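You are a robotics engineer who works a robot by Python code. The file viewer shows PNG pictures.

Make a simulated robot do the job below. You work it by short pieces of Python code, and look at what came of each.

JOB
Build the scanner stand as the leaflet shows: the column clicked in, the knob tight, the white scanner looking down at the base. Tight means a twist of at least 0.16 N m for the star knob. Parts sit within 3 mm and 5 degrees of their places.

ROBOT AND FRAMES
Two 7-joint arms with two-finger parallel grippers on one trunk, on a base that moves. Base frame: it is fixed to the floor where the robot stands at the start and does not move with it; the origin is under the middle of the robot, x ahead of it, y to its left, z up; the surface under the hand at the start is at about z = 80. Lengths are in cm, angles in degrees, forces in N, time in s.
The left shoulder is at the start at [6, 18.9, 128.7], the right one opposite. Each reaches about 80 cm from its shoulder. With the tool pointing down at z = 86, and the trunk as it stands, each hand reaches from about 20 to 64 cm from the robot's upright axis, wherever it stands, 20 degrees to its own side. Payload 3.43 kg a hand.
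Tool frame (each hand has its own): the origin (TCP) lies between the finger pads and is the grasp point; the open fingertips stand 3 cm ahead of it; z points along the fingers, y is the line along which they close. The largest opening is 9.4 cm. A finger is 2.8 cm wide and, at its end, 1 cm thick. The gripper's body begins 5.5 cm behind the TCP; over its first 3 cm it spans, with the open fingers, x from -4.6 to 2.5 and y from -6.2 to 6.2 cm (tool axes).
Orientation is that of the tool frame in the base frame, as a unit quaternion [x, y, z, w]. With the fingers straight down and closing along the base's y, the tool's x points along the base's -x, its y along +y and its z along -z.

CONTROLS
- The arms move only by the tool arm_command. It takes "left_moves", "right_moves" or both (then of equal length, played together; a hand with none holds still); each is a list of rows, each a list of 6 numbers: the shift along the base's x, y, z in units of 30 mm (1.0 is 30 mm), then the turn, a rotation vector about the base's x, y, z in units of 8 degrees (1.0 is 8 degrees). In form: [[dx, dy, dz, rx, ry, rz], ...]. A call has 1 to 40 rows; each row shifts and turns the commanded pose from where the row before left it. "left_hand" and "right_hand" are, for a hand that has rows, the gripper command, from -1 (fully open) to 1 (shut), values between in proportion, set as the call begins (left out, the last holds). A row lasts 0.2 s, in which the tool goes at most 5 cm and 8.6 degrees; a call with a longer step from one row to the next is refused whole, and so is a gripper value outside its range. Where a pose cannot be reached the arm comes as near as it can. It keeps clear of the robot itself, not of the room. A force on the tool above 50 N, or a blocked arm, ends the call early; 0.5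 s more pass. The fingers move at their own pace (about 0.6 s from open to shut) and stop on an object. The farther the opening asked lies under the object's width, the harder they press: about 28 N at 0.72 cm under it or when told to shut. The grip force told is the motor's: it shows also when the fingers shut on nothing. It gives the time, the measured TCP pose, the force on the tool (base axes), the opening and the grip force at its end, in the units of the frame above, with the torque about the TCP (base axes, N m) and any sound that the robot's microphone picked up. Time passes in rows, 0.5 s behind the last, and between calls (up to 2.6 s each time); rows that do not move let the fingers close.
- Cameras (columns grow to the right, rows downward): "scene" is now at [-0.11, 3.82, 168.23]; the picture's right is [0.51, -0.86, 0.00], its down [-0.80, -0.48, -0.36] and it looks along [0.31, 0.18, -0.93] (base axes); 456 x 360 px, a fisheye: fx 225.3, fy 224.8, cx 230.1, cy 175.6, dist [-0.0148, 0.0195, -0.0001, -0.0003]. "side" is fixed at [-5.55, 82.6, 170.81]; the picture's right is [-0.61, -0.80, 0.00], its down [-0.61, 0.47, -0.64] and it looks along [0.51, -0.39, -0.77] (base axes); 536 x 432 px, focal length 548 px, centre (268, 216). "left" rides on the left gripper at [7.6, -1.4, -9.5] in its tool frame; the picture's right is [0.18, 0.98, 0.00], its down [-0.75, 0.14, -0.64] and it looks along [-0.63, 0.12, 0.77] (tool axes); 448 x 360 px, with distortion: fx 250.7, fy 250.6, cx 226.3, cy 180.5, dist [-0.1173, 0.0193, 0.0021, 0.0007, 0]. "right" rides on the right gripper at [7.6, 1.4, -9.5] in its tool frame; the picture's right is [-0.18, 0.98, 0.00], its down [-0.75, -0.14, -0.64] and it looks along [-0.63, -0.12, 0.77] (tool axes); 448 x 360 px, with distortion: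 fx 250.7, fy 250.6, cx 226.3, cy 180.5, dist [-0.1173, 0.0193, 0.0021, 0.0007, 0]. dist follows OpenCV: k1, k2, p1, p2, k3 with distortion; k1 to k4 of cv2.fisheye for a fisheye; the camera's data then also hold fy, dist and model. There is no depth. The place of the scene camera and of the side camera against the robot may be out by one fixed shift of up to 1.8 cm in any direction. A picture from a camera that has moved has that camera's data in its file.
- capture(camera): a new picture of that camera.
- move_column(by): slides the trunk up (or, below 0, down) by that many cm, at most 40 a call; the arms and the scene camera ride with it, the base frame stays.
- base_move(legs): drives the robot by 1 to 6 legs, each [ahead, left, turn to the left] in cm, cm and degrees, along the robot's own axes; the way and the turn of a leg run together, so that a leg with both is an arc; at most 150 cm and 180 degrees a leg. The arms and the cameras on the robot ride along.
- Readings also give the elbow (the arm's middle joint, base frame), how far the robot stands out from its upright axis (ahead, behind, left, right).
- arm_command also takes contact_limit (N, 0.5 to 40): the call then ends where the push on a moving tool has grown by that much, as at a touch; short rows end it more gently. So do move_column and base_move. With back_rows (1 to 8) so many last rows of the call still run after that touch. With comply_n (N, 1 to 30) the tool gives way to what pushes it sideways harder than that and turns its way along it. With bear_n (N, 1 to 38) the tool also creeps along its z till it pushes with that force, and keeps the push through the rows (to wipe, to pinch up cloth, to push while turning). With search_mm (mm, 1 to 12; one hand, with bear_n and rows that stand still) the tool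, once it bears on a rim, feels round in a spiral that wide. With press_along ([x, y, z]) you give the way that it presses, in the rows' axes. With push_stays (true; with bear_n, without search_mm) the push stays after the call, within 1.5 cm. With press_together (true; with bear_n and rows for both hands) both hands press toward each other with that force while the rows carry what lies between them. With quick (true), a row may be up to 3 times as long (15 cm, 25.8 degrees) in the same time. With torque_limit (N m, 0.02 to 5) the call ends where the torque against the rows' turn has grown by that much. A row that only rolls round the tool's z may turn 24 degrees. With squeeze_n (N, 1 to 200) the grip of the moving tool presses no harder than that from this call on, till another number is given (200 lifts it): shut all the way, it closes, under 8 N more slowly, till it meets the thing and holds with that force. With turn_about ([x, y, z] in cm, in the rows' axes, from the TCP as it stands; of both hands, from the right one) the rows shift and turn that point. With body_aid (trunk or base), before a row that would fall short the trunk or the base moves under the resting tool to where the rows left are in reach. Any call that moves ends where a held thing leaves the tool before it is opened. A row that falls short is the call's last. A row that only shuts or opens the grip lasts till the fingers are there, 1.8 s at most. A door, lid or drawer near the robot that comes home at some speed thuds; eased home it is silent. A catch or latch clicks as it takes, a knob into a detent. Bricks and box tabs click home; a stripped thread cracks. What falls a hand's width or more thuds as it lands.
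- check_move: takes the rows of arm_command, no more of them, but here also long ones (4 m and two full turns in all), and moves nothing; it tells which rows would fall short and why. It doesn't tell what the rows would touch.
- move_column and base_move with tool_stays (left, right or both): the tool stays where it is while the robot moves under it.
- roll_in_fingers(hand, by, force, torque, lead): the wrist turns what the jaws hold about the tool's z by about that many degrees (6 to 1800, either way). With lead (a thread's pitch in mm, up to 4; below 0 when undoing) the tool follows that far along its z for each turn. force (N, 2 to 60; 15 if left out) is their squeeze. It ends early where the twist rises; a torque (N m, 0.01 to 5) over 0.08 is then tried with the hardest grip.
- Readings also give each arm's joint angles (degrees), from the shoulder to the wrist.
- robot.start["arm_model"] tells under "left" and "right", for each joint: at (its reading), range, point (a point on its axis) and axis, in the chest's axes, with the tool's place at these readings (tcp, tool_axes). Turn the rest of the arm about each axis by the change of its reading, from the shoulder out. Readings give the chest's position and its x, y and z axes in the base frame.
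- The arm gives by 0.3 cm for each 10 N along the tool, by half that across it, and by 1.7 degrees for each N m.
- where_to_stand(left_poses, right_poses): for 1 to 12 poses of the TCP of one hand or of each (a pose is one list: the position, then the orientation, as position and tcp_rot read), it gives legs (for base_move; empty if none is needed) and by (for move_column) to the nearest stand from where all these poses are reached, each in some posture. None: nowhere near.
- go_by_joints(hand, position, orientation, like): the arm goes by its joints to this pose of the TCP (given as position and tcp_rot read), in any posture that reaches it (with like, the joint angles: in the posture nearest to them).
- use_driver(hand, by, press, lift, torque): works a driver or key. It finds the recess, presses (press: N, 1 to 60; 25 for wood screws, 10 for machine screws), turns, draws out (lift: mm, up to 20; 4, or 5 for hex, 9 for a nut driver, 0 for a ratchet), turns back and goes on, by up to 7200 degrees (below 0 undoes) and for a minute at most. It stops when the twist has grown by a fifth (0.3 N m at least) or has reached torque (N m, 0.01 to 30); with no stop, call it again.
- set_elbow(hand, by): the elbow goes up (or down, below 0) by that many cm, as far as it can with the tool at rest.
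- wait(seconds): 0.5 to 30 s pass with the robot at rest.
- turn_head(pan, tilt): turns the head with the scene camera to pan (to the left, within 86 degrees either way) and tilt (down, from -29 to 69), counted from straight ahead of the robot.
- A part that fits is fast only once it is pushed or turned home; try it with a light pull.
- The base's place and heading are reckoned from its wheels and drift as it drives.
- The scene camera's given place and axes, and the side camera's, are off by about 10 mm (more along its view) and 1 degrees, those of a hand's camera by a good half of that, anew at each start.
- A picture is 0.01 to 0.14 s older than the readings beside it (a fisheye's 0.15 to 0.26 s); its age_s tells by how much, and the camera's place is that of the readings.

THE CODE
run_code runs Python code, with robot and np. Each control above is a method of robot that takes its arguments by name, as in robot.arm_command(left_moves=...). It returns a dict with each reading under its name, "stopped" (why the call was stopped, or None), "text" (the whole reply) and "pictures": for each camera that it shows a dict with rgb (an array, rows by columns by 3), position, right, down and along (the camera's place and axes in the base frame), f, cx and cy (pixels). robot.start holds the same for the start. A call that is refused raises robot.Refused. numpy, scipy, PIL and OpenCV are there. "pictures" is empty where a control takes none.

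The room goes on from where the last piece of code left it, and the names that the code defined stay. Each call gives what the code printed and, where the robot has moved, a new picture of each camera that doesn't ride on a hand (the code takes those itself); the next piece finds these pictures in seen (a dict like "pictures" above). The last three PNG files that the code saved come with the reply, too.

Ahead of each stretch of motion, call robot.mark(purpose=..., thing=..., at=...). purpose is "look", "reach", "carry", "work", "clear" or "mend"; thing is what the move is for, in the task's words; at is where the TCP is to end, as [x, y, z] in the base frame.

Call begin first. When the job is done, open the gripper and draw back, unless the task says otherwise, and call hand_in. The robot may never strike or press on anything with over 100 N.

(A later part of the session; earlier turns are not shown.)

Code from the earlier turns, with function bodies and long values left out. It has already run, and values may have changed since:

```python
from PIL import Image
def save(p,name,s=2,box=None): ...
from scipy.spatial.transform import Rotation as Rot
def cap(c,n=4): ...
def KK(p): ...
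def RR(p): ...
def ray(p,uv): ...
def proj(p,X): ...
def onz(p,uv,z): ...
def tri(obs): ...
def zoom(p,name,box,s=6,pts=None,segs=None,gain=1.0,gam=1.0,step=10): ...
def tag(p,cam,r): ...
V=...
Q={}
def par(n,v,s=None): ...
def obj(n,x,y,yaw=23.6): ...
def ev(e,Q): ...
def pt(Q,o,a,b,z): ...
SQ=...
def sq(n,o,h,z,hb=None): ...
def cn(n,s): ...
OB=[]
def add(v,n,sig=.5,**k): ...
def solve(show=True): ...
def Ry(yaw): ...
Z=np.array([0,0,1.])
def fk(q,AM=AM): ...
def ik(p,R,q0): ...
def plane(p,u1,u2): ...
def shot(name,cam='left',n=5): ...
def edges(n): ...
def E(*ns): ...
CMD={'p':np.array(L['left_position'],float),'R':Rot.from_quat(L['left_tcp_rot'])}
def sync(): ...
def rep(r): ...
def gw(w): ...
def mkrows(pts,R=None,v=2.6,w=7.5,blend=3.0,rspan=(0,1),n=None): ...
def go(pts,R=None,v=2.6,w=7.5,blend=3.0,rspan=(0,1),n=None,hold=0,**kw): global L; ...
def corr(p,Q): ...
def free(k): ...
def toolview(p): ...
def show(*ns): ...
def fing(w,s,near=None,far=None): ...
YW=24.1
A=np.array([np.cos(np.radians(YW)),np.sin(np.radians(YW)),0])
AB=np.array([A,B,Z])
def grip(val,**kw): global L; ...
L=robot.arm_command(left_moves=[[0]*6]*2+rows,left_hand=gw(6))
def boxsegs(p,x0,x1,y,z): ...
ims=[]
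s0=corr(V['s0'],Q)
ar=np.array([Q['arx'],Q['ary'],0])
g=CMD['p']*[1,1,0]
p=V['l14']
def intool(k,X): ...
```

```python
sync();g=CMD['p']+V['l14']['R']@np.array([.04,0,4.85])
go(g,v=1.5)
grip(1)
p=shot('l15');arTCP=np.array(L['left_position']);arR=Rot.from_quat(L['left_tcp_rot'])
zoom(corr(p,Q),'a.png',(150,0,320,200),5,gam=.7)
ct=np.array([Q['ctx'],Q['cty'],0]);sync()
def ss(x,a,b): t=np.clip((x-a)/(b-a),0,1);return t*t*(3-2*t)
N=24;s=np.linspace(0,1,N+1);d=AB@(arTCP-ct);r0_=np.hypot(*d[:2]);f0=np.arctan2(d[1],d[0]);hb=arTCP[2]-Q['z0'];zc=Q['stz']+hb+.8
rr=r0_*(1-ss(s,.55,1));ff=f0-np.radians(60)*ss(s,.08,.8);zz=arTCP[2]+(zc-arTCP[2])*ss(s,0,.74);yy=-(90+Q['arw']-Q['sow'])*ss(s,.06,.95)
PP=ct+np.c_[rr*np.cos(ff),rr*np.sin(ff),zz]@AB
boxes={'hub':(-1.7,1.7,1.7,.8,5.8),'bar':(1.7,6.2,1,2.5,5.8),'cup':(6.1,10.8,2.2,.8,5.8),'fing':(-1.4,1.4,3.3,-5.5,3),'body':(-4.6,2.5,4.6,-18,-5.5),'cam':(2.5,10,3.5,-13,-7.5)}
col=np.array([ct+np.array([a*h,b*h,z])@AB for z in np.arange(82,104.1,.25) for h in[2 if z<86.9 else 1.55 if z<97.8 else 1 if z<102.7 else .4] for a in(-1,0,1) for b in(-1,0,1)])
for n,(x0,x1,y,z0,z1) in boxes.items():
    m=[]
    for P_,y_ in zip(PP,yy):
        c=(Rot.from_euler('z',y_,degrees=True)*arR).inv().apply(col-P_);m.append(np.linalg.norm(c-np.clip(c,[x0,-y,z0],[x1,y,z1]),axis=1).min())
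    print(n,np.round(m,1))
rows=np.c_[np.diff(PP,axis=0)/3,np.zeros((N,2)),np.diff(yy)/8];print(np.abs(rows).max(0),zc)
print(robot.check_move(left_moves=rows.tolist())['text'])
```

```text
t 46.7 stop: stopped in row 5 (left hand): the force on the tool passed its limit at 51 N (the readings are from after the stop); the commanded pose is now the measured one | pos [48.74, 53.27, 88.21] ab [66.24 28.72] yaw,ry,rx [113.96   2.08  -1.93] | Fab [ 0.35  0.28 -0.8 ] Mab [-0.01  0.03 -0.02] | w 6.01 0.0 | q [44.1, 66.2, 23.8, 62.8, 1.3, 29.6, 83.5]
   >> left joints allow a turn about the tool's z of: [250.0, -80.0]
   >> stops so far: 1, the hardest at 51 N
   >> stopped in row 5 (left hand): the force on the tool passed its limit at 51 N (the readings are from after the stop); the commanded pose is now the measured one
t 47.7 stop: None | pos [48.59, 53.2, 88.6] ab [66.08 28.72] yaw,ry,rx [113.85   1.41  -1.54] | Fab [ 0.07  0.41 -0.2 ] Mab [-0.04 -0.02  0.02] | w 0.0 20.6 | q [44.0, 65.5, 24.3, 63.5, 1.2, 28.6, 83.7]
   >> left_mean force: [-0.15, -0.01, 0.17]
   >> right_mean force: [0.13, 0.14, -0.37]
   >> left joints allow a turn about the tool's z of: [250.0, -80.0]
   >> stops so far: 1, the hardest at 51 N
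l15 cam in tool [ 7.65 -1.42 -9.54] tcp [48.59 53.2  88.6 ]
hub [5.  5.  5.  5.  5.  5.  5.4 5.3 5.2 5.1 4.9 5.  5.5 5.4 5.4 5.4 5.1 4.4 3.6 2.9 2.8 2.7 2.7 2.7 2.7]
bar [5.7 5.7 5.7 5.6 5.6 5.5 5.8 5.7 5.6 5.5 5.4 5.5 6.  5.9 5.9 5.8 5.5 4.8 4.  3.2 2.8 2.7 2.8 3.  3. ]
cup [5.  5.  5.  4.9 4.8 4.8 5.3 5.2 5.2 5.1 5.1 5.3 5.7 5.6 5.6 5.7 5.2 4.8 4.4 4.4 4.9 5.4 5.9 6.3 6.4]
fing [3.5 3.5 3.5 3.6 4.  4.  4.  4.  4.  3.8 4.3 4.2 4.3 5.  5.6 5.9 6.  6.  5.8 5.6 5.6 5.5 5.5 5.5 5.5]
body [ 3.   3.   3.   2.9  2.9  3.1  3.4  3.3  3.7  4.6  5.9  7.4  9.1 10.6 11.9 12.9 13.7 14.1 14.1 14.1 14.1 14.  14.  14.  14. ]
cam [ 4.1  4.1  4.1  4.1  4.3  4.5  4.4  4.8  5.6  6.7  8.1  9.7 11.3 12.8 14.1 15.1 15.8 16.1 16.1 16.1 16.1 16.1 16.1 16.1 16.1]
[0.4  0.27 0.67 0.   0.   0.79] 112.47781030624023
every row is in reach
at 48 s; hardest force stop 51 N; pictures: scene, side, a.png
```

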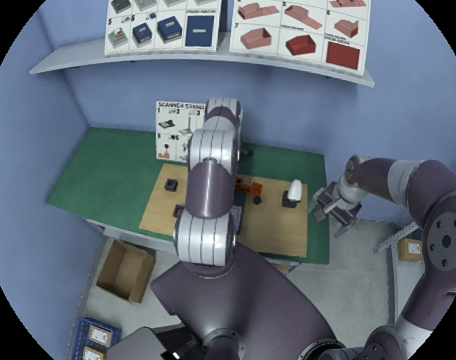

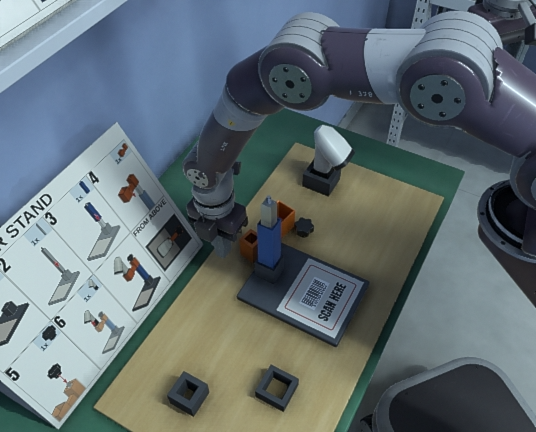

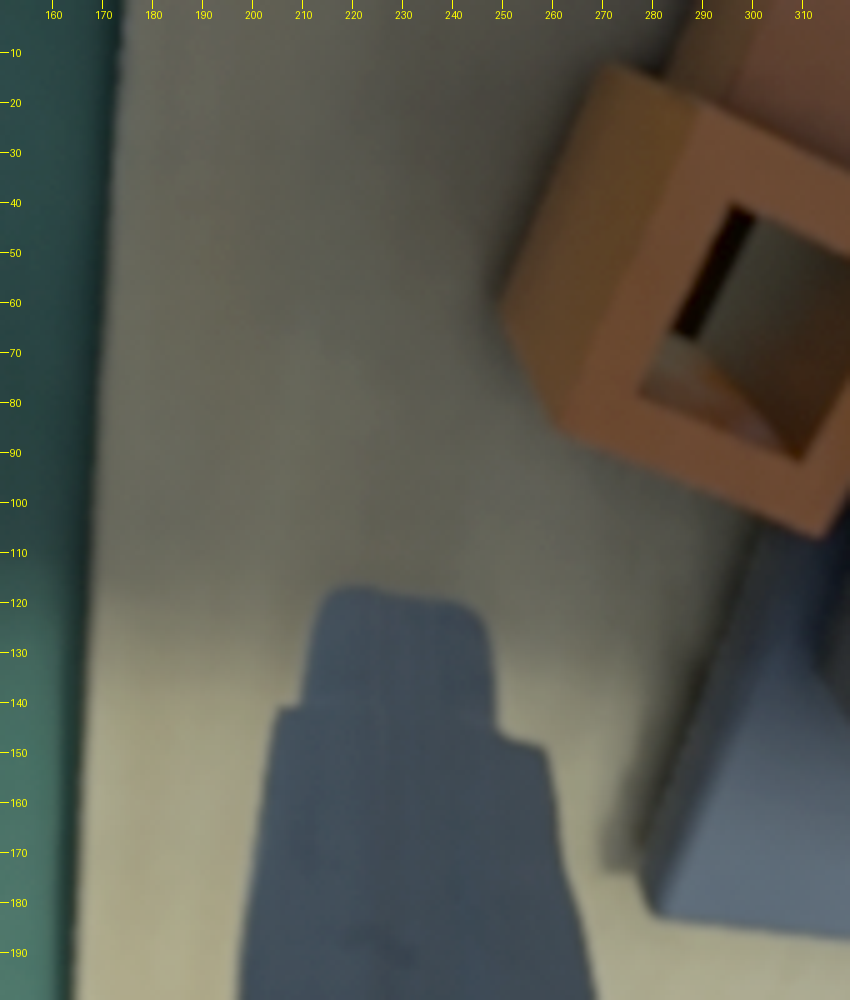

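```python
s=shot('s15','side');c=shot('c15','scene')
zoom(corr(V['l15'],Q),'a.png',(0,0,448,260),3,segs=E('hubO','hubI','cupT','plate','label'),step=20,gam=.7)
ims=[np.array(zoom(V[k],None,(170,140,330,310),5,gam=.7)) for k in('s14','s15')];Image.fromarray(np.hstack(ims)).save('b.png')
zoom(c,'c.png',(200,130,320,240),8,gam=.7)
print(L['text'])
```

```text
time_s: 47.7
left_position: [48.59, 53.2, 88.6]
left_tcp_rot: [0.838, -0.546, -0.003, 0.018]
left_ft_force: [-0.1, 0.4, -0.2]
left_mean force: [-0.15, -0.01, 0.17]
left_moment: [-0.03, -0.03, 0.02]
left_grip_width: 0.0
left_gripper_force: 20.6
left_joint angles: [44.0, 65.5, 24.3, 63.5, 1.2, 28.6, 83.7]
left_elbow: [35.62, 46.24, 131.91]
right_position: [33.26, 10.98, 117.31]
right_tcp_rot: [0.13, 0.992, 0.0, 0.0]
right_ft_force: [0.0, -0.5, -0.1]
right_mean force: [0.13, 0.14, -0.37]
right_moment: [0.02, -0.01, 0.04]
right_grip_width: 9.39
right_gripper_force: 0.0
right_joint angles: [-40.4, 18.7, 13.1, 105.5, 0.0, 42.7, 40.4]
right_elbow: [14.3, 1.78, 155.58]
left joints allow a turn about the tool's z of: [250.0, -80.0]
trunk travel left (down, up): [-85.9, 13.1]
robot x, y, heading: [-1.33, 14.5, -14.7]
stands out: [47.3, 25.1, 56.1, 27.9]
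chest position: [-1.38, 14.84, 128.63]
chest axes: [[0.9665, -0.2565, -0.0012], [0.2565, 0.9665, -0.0015], [0.0015, 0.0011, 1.0]]
head pan, tilt: [48.0, 54.9]
stops so far: 1, the hardest at 51 N
at 48 s; pictures: a.png, b.png, c.png
```

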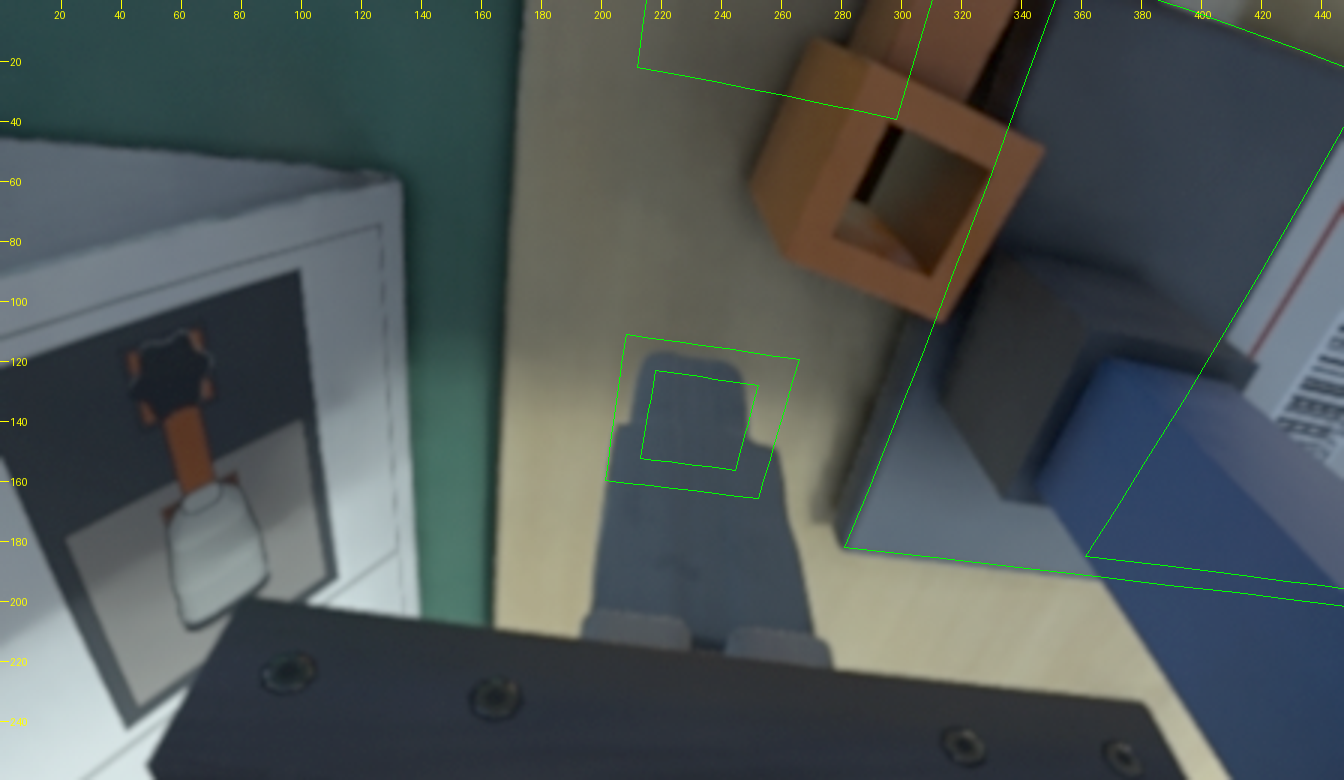

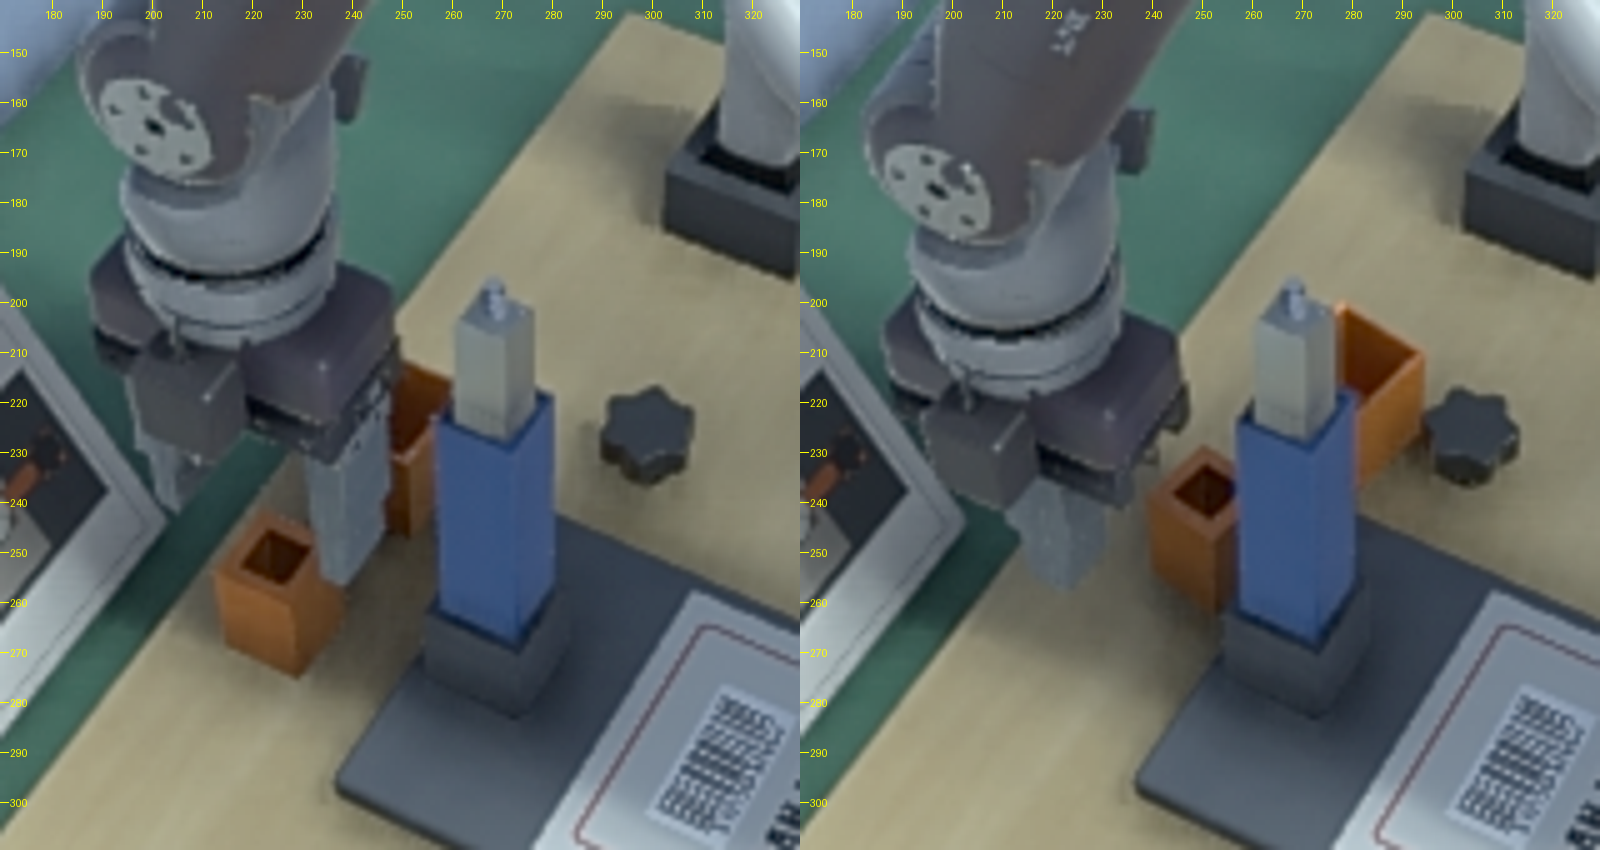

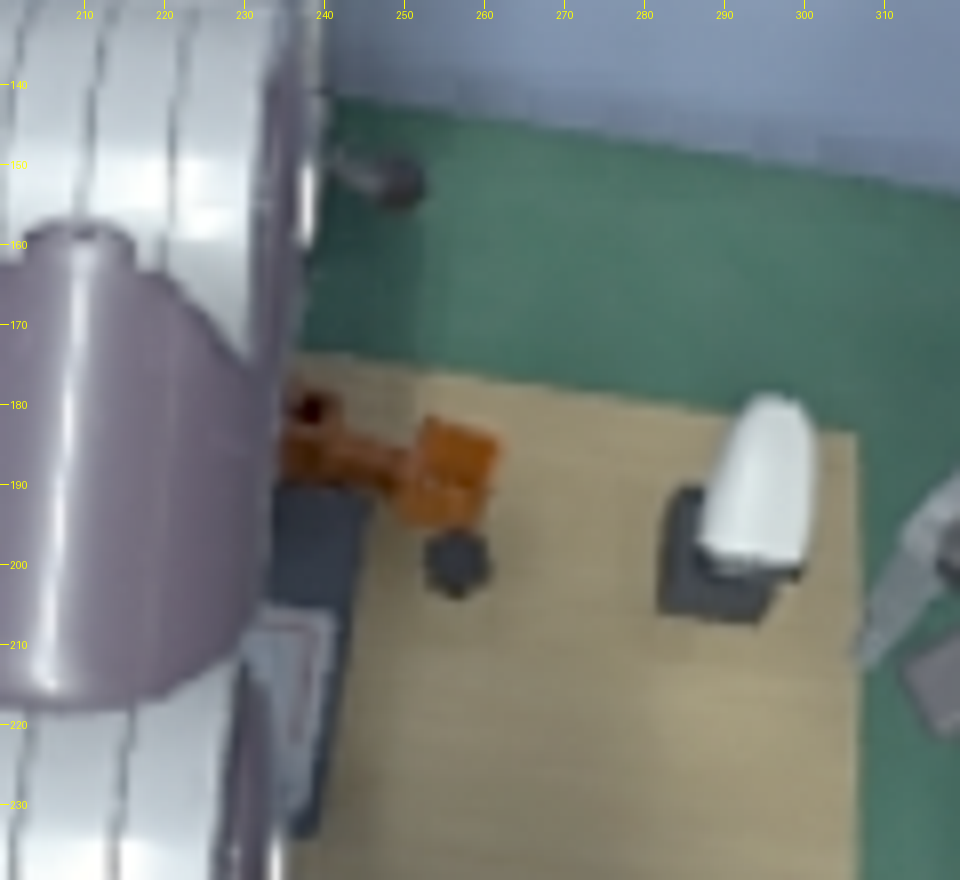

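```python
free('l15')
x=np.array([62.4,23.8,0])@AB;obj('a2',x[0],x[1],12)
for n in('hubO','hubI','hubB','cupT','cupB'): SQ[n+'2']=('a2',)+SQ[n][1:]
par('baw',.95,.3);par('bah',3.3,1);SQ['bar']=('ar','baw','-baw','-aro','-cud+cub','z0+bah');SQ['bar2']=('a2',)+SQ['bar'][1:]
add('l15','hubO2',.8,pm=(289,19),mm=(348,49),mp=(313.5,107.5),pp=(259.5,85));add('l15','hubI2',.8,pm=(296,39.7),mm=(331,57),mp=(310,92),pp=(276.5,78));add('l15','hubB2',1,pm=(271,11),pp=(249,61));add('l15','plate',1,pp=(280.5,183))
add('s0','hubO2',pm=(250.5,228.7),pp=(239,239.5));add('s0','hubB2',.8,pp=(240,254));add('s0','cupT2',mm=(294.3,209.7),pm=(277.5,200))
add('l14','bar',1,pp=(217.5,80),mp=(244,85));add('s0','bar',.7,pm=(238.3,233.5),mm=(246,237))
solve(False);show('a2x','a2y','a2w','baw','bah','z0','cud','cub','aro','l15_tx','l15_ty','l15_tz');print(AB@pt(Q,'a2',0,0,'z0'))
ims=[np.array(zoom(corr(V['s15'],Q),None,(220,190,320,290),8,gam=.7,segs=E('hubO2','hubB2','cupT2','cupB2','bar2'))),np.array(zoom(corr(V['s0'],Q),None,(200,190,300,290),8,gam=.7,segs=E('bar')))];Image.fromarray(np.hstack(ims)).save('a.png')
gb=pt(Q,'a2',0,-4.05,0);print(AB@gb)
HB={'fing':(-1.4,1.4,3.8,-5.5,3),'body':(-2.6,2.6,4.6,-11,-5.5),'rear':(-4.7,0,1.8,-11,-6),'wrist':(-3.6,3.6,3.6,-22,-11),'cam':(2.5,10,3.5,-13,-7.5)}
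def clear(rows,boxes):
    P_=CMD['p'].copy();R_=CMD['R'];T=[]
    for r in rows: P_=P_+3*np.array(r[:3]);R_=Rot.from_rotvec(8*np.array(r[3:]),degrees=True)*R_;T.append((P_,R_))
    for n,(x0,x1,y,z0,z1) in boxes.items():
        print(n,np.round([np.linalg.norm((c:=R_.inv().apply(col-P_))-np.clip(c,[x0,-y,z0],[x1,y,z1]),axis=1).min() for P_,R_ in T],1))
sync();way=[CMD['p']+Z*2.6,np.array([65.6,21,91])@AB,gb+Z*90.3]
rows,_=mkrows(way,Ry(Q['a2w']+90),v=1.4,blend=[1.2,2]);clear(rows,HB)
```

```text
a2x=47.64, a2y=47.26, a2w=13.52, baw=0.96, bah=2.50, z0=80.87, cud=8.44, cub=2.30, aro=1.69, l15_tx=-0.03, l15_ty=-0.02, l15_tz=-0.06
[62.78 23.68 80.87]
[62.04 19.7   0.  ]
fing [3.  3.1 3.3 3.3 3.1 3.1 3.2 3.1 2.9 2.7 2.8 3. ]
body [2.9 2.9 2.8 2.7 2.6 2.7 2.7 2.5 2.1 1.7 1.9 2.1]
rear [5.8 5.8 5.7 5.6 5.5 5.5 5.5 5.4 4.7 3.7 2.9 2.5]
wrist [4.7 4.6 4.5 4.4 4.3 4.3 4.4 4.2 3.6 2.7 2.2 2.1]
cam [4.1 4.  4.  4.  4.2 4.7 5.5 6.3 6.7 6.9 7.1 7.3]
at 48 s; pictures: a.png
```

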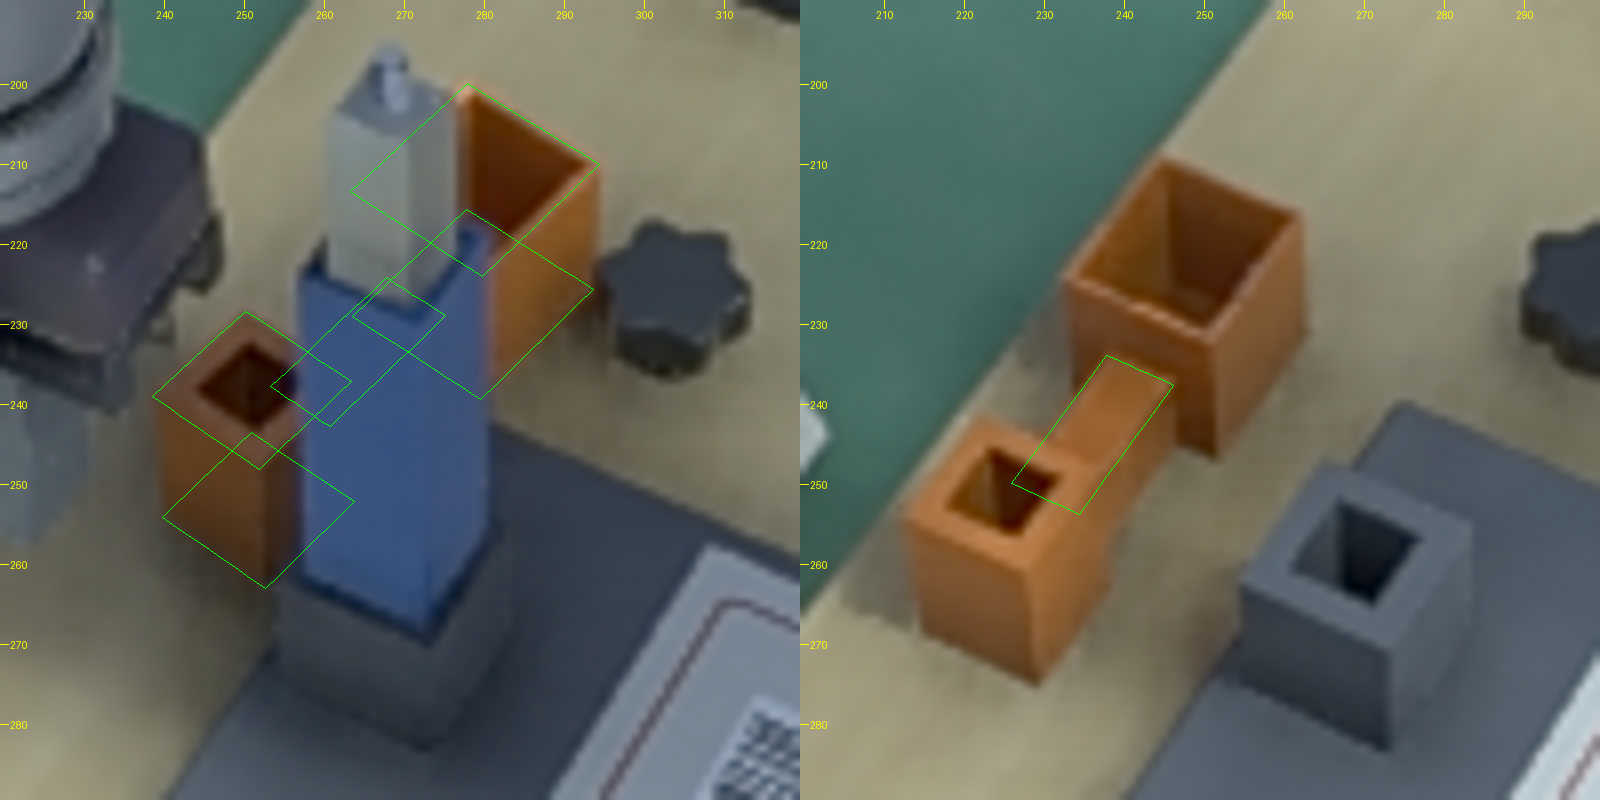

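```python
gc=pt(Q,'a2',0,'-cud',0);print(AB@gc)
HB['fing']=(-1.4,1.4,5.2,-5.5,3)
sync();way=[CMD['p']+Z*3.6,np.array([65.8,18,92.2])@AB,gc+Z*91.5]
kw=dict(v=1.6,w=8.2,blend=[1.6,3],rspan=(.2,1))
rows,_=mkrows(way,Ry(Q['a2w']),**kw);clear(rows,HB)
fin=ct-A*8.44+Z*111
print(robot.check_move(left_moves=rows+[[0,0,-1.6,0,0,0],[0,0,8,0,0,0],list((fin-gc-Z*110.7)/3)+[0,0,-79.4/8],[0,0,-2.5,0,0,0]])['text'])
```

```text
[61.23 15.38  0.  ]
fing [1.6 1.7 2.1 2.  2.  1.9 1.9 2.1 2.5 3.  3.6 4.  4.3 4.3 4.4 4.5 4.6]
body [3.  3.  3.  2.9 2.6 2.4 2.5 2.7 3.1 3.5 4.  4.3 4.5 4.6 4.6 4.7 4.8]
rear [5.8 5.8 5.8 5.8 5.8 5.8 5.8 6.  6.4 6.9 7.4 7.8 8.1 8.1 8.2 8.4 8.5]
wrist [4.7 4.7 4.7 4.7 4.4 4.3 4.4 4.6 5.  5.4 5.8 6.1 6.2 6.1 6.  6.1 6.1]
cam [4.1 4.1 4.3 4.5 4.3 4.1 4.2 4.3 4.7 5.1 5.5 5.7 5.8 5.8 5.7 5.3 5.2]
every row is in reach
at 48 s; pictures: scene, side
```

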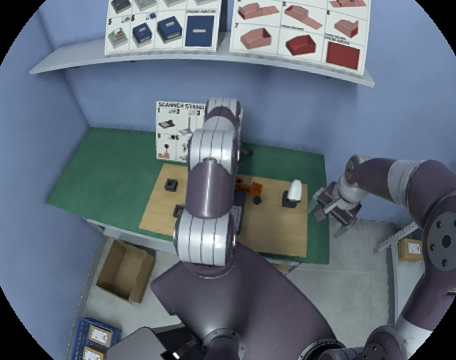

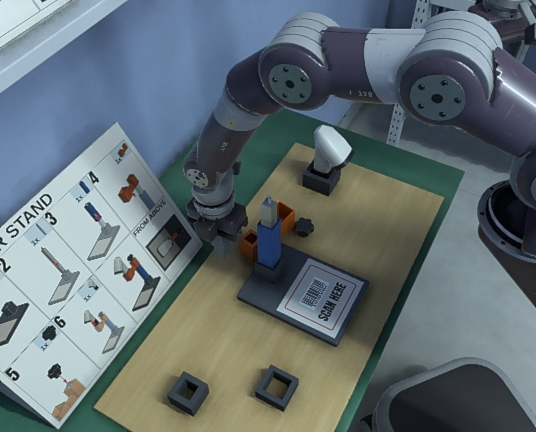

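```python
robot.mark(purpose='mend',thing='orange arm',at=[gc[0],gc[1],86.9])
go(way,Ry(Q['a2w']),left_hand=gw(7.2),contact_limit=8,**kw)
p=shot('l16');s=shot('s16','side')
zoom(corr(p,Q),'a.png',(0,0,448,230),3,segs=E('hubO2','hubI2','cupT2','plate','label','scT'),step=20,gam=.7)
zoom(p,'b.png',(170,10,400,180),5,gam=.7)
```

```text
t 55.5 stop: None | pos [49.62, 39.03, 91.4] ab [61.23 15.37] yaw,ry,rx [13.55 -0.1   0.13] | Fab [ 0.05 -0.13  0.1 ] Mab [-0.01 -0.02 -0.01] | w 7.21 0.0 | q [25.3, 52.5, 31.7, 76.7, -0.4, 18.9, 3.4]
   >> left joints allow a turn about the tool's z of: [170.0, -170.0]
   >> stops so far: 1, the hardest at 51 N
l16 cam in tool [ 7.68 -1.51 -9.54] tcp [49.62 39.03 91.4 ]
at 55 s; pictures: scene, side, a.png, b.png
```

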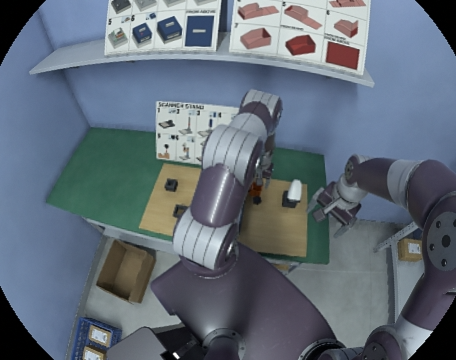

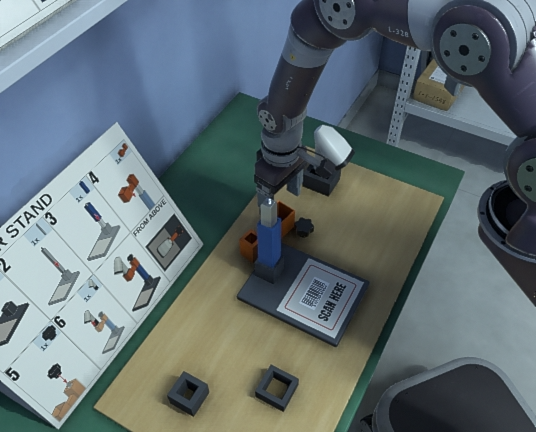

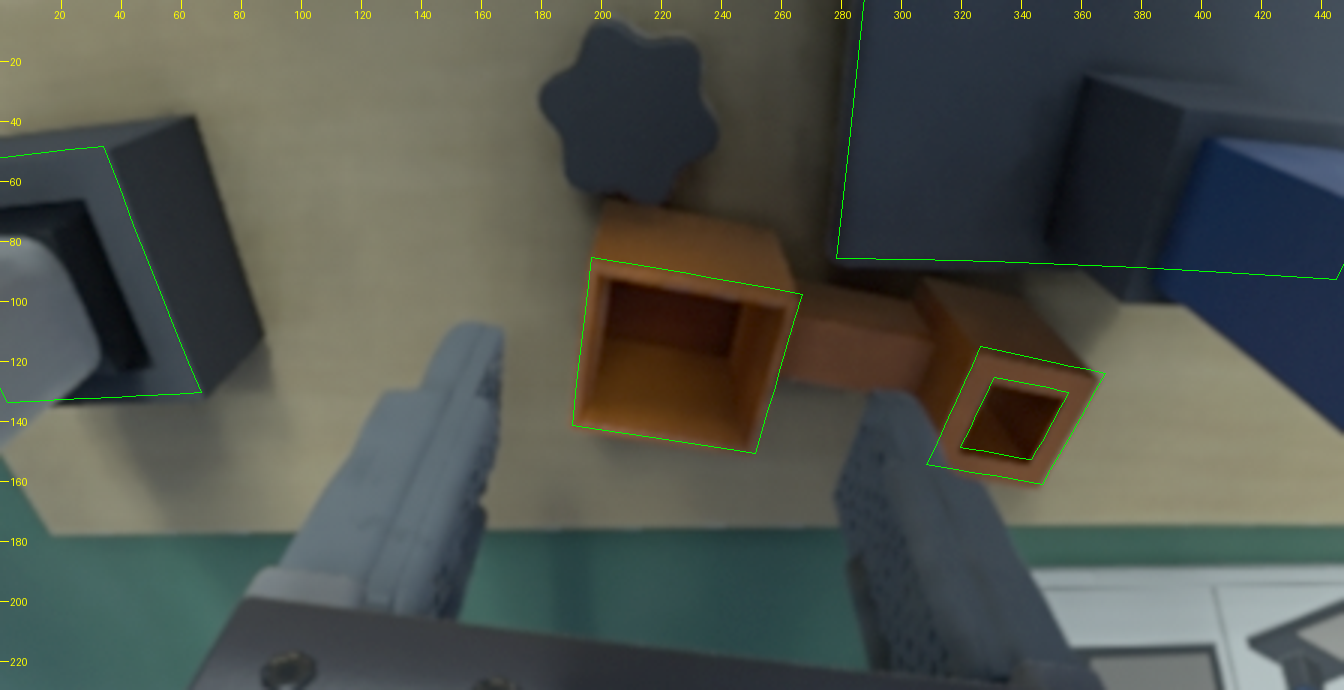

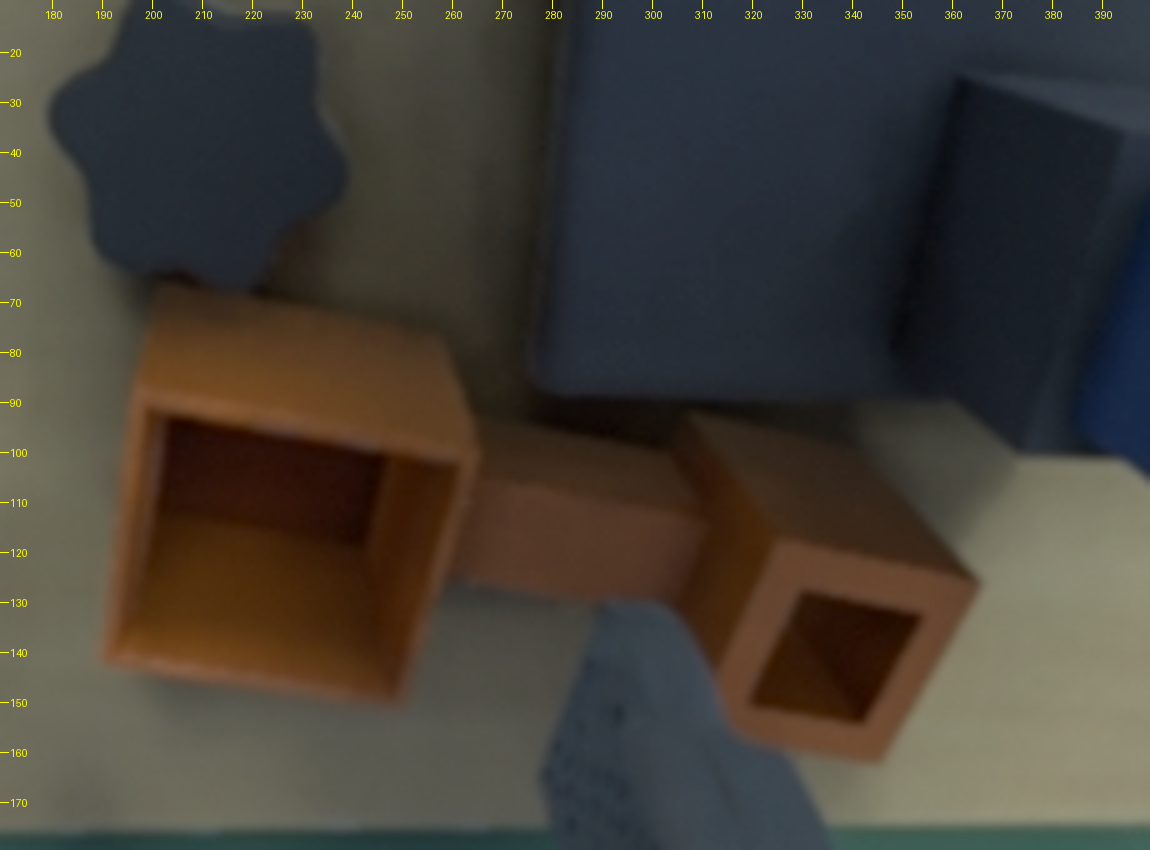

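```python
free('l16')
add('l16','cupT2',mm=(196,86.5),mp=(265.7,99),pp=(250.5,151.3),pm=(189.7,142.3));add('l16','hubO2',mm=(324.5,116.7),mp=(365.7,125.7),pp=(345.7,162.7));add('l16','hubI2',mm=(329.7,127.3),mp=(354,132.5),pp=(342.5,154.5),pm=(319,150.5));add('l16','hubB2',1,mm=(306.5,91.5));add('l16','cupB2',1,mp=(257.5,77));add('l16','scB',.8,mp=(63.5,37.5),pp=(87.5,111));add('l16','scT',.8,pp=(66,133.5));add('l16','board',.8,pm=(17,178));add('l16','sockB',1,mm=(361,24.5));add('l16','sockO',1,pm=(373.5,100.5))
x=np.array([56.5,14,0])@AB;obj('k2',x[0],x[1],13.5);par('knr',1.9,.3)
for i,uv in enumerate([(239,44),(219,67),(190.5,61.5),(179,32),(198.5,6.5),(231,13)]):
    an=np.radians(90-60*i);OB.append(('l16',('k2',f'knr*{np.cos(an):.5f}',f'knr*{np.sin(an):.5f}','z0+knh'),uv,1.2,'lobe'))
OB.append(('s0',('k2',0,0,'z0+knh'),(304,224.8),.6,'knob2'))
solve(False);show('a2x','a2y','a2w','cud','cua','cub','aro','ari','cuh','arh','k2x','k2y','k2w','knr','knh','z0')
e=intool('l16',pt(Q,'a2',0,'-cud','z0+cuh'));print(e)
sync();g=CMD['p']+V['l16']['R']@(e-[0,0,1.05])
go(g,Ry(Q['a2w']),v=.55,contact_limit=4)
if not L['stopped']:
    grip(1)
p=shot('l17');arTCP=np.array(L['left_position']);arR=Rot.from_quat(L['left_tcp_rot'])
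zoom(corr(p,Q),'a.png',(150,10,420,220),4,gam=.7,segs=E('hubO2','hubI2','cupT2'))
```

```text
a2x=47.69, a2y=47.22, a2w=13.46, cud=8.45, cua=2.11, cub=2.31, aro=1.69, ari=1.02, cuh=4.93, arh=4.94, k2x=45.49, k2y=36.01, k2w=11.93, knr=2.01, knh=2.66, z0=80.89
[-0.16 -0.01  5.6 ]
t 57.9 stop: None | pos [49.8, 38.91, 86.82] ab [61.35 15.18] yaw,ry,rx [13.55 -0.13 -0.1 ] | Fab [ 0.15  0.59 -0.9 ] Mab [ 0.04  0.02 -0.01] | w 7.21 0.1 | q [25.5, 61.2, 31.0, 70.2, 0.6, 17.6, 2.4]
   >> left joints allow a turn about the tool's z of: [170.0, -170.0]
   >> stops so far: 1, the hardest at 51 N
t 58.9 stop: None | pos [49.83, 38.9, 86.81] ab [61.37 15.16] yaw,ry,rx [13.55  0.2  -0.25] | Fab [-0.26 -0.1   0.2 ] Mab [ 0.03 -0.    0.01] | w 4.56 27.7 | q [25.5, 61.4, 30.8, 70.0, 0.7, 18.0, 2.3]
   >> left_mean force: [-0.16, 0.02, 0.51]
   >> right_mean force: [0.15, -0.3, 0.17]
   >> left joints allow a turn about the tool's z of: [170.0, -170.0]
   >> stops so far: 1, the hardest at 51 N
l17 cam in tool [ 7.57 -1.52 -9.5 ] tcp [49.83 38.9  86.81]
at 59 s; pictures: scene, side, a.png
```

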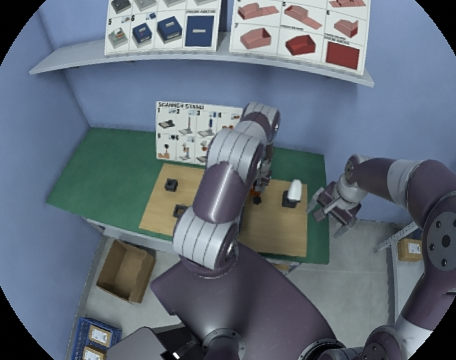

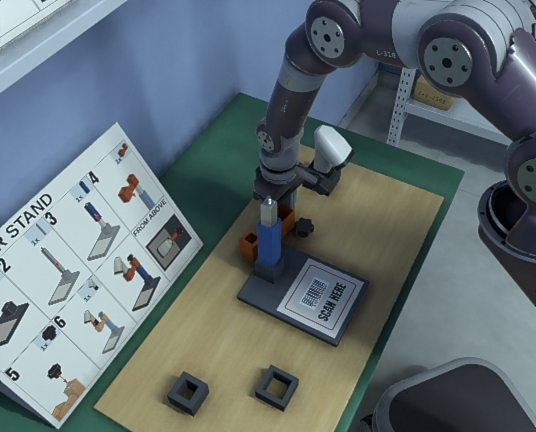

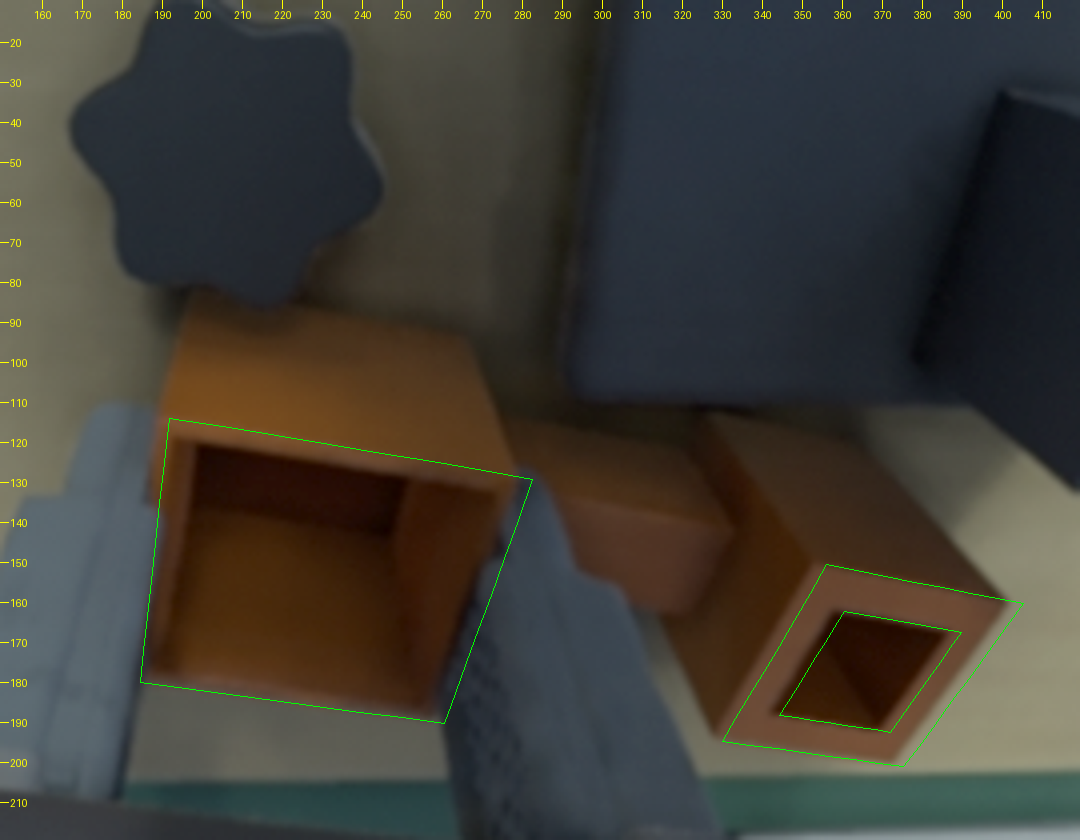

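```python
sync();ct=np.array([Q['ctx'],Q['cty'],0]);ht=np.array([0,Q['cud'],0]);h0=CMD['p']+CMD['R'].apply(ht)
zc=Q['stz']+(h0[2]-Q['z0'])+.7;dyaw=Q['sow']-90-Q['a2w']
P0=CMD['p'].copy();CMD['p']=h0
hrows,_=mkrows([h0+Z*6,np.array([61.3,20.3,99])@AB,np.array([59.3,20.8,zc+.2])@AB,ct+Z*zc],Rot.from_euler('z',dyaw,degrees=True)*CMD['R'],v=1.8,w=6.5,blend=[2,3,2.2],rspan=(.14,.85))
CMD['p']=P0;H_=h0.copy();R_=CMD['R'];P_=P0;rows=[]
for r in hrows:
    H_=H_+3*np.array(r[:3]);R_=Rot.from_rotvec(8*np.array(r[3:]),degrees=True)*R_;Pn=H_-R_.apply(ht);rows.append(list((Pn-P_)/3)+r[3:]);P_=Pn
BX={'hub':([-1.7,6.7,1],[1.7,10.2,6]),'bar':([-1,2,3.4],[1,7,6]),'cup':([-2.2,-2.4,1],[2.2,2.4,6]),'body':([-4.7,-4.6,-22],[3.6,4.6,-5.5]),'cam':([2.5,-3.5,-13],[10,1,-7.5])}
mn={};Pq=P0.copy();Rq=CMD['R']
for r in rows:
    Pq=Pq+3*np.array(r[:3]);Rq=Rot.from_rotvec(8*np.array(r[3:]),degrees=True)*Rq;c=Rq.inv().apply(col-Pq)
    for n,(lo,hi) in BX.items(): mn.setdefault(n,[]).append(np.linalg.norm(c-np.clip(c,lo,hi),axis=1).min())
for n in mn: print(n,np.round(mn[n],1))
assert min(min(v) for k,v in mn.items() if k!='hub')>1.3 and min(mn['hub'])>.5
assert 'every row' in robot.check_move(left_moves=rows)['text']
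robot.mark(purpose='carry',thing='orange arm',at=[P_[0],P_[1],103.6])
L=robot.arm_command(left_moves=rows);rep(L);CMD['p']=P_;CMD['R']=R_
p=shot('l18');s=shot('s18','side')
zoom(corr(p,Q),'a.png',(150,10,420,220),4,gam=.7,segs=E('ctT','sockO','plate'))
zoom(p,'b.png',(260,50,410,210),7,gam=.7)
zoom(s,'c.png',(240,150,340,240),10,gam=.7)
```

```text
hub [2.2 2.2 2.2 2.2 2.5 2.8 3.  3.2 3.3 3.3 3.2 3.5 3.6 3.4 3.1 1.6 0.6 0.6 0.6]
bar [3.5 3.5 3.5 3.4 3.7 4.3 4.7 4.9 4.9 4.8 4.5 4.6 4.5 4.2 3.8 2.3 0.9 1.  1.2]
cup [6.8 6.8 6.8 6.6 6.9 7.4 7.6 7.5 7.1 6.6 5.9 5.6 5.4 4.9 4.5 4.4 4.8 5.3 5.5]
body [ 4.8  4.8  4.8  4.6  4.9  5.3  5.5  5.7  6.1  6.5  7.1  8.2  9.5 10.9 12.1 12.4 12.4 12.5 12.5]
cam [ 7.7  7.7  7.7  7.6  7.7  7.8  8.1  8.5  9.   9.5 10.2 11.2 12.4 13.7 14.9 15.3 15.5 15.7 15.9]
Traceback (most recent call last):
  File "code39", line 15, in <module>
    assert min(min(v) for k,v in mn.items() if k!='hub')>1.3 and min(mn['hub'])>.5
           ^^^^^^^^^^^^^^^^^^^^^^^^^^^^^^^^^^^^^^^^^^^^^^^^^^^^^^^^^^^^^^^^^^^^^^^
AssertionError
at 59 s; pictures: none, as the robot has not moved
```

```python
assert 'every row' in robot.check_move(left_moves=rows)['text']
robot.mark(purpose='carry',thing='orange arm',at=[P_[0],P_[1],103.6])
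L=robot.arm_command(left_moves=rows);rep(L);CMD['p']=P_;CMD['R']=R_
p=shot('l18');s=shot('s18','side')
zoom(corr(p,Q),'a.png',(150,10,420,220),4,gam=.7,segs=E('ctT','sockO','plate'))
zoom(p,'b.png',(260,50,410,210),7,gam=.7)
zoom(s,'c.png',(240,150,340,240),10,gam=.7)
```

```text
t 63.2 stop: None | pos [33.58, 44.29, 110.59] ab [48.74 26.72] yaw,ry,rx [-65.5    0.25   0.03] | Fab [-0.43 -0.47 -0.9 ] Mab [-0.02  0.04 -0.02] | w 4.56 27.6 | q [42.7, 4.2, 34.2, 118.6, -0.2, 23.2, -93.2]
   >> left joints allow a turn about the tool's z of: [70.0, -260.0]
   >> stops so far: 1, the hardest at 51 N
l18 cam in tool [ 7.62 -1.4  -9.48] tcp [ 33.58  44.29 110.59]
at 63 s; pictures: scene, side, a.png, b.png, c.png
```

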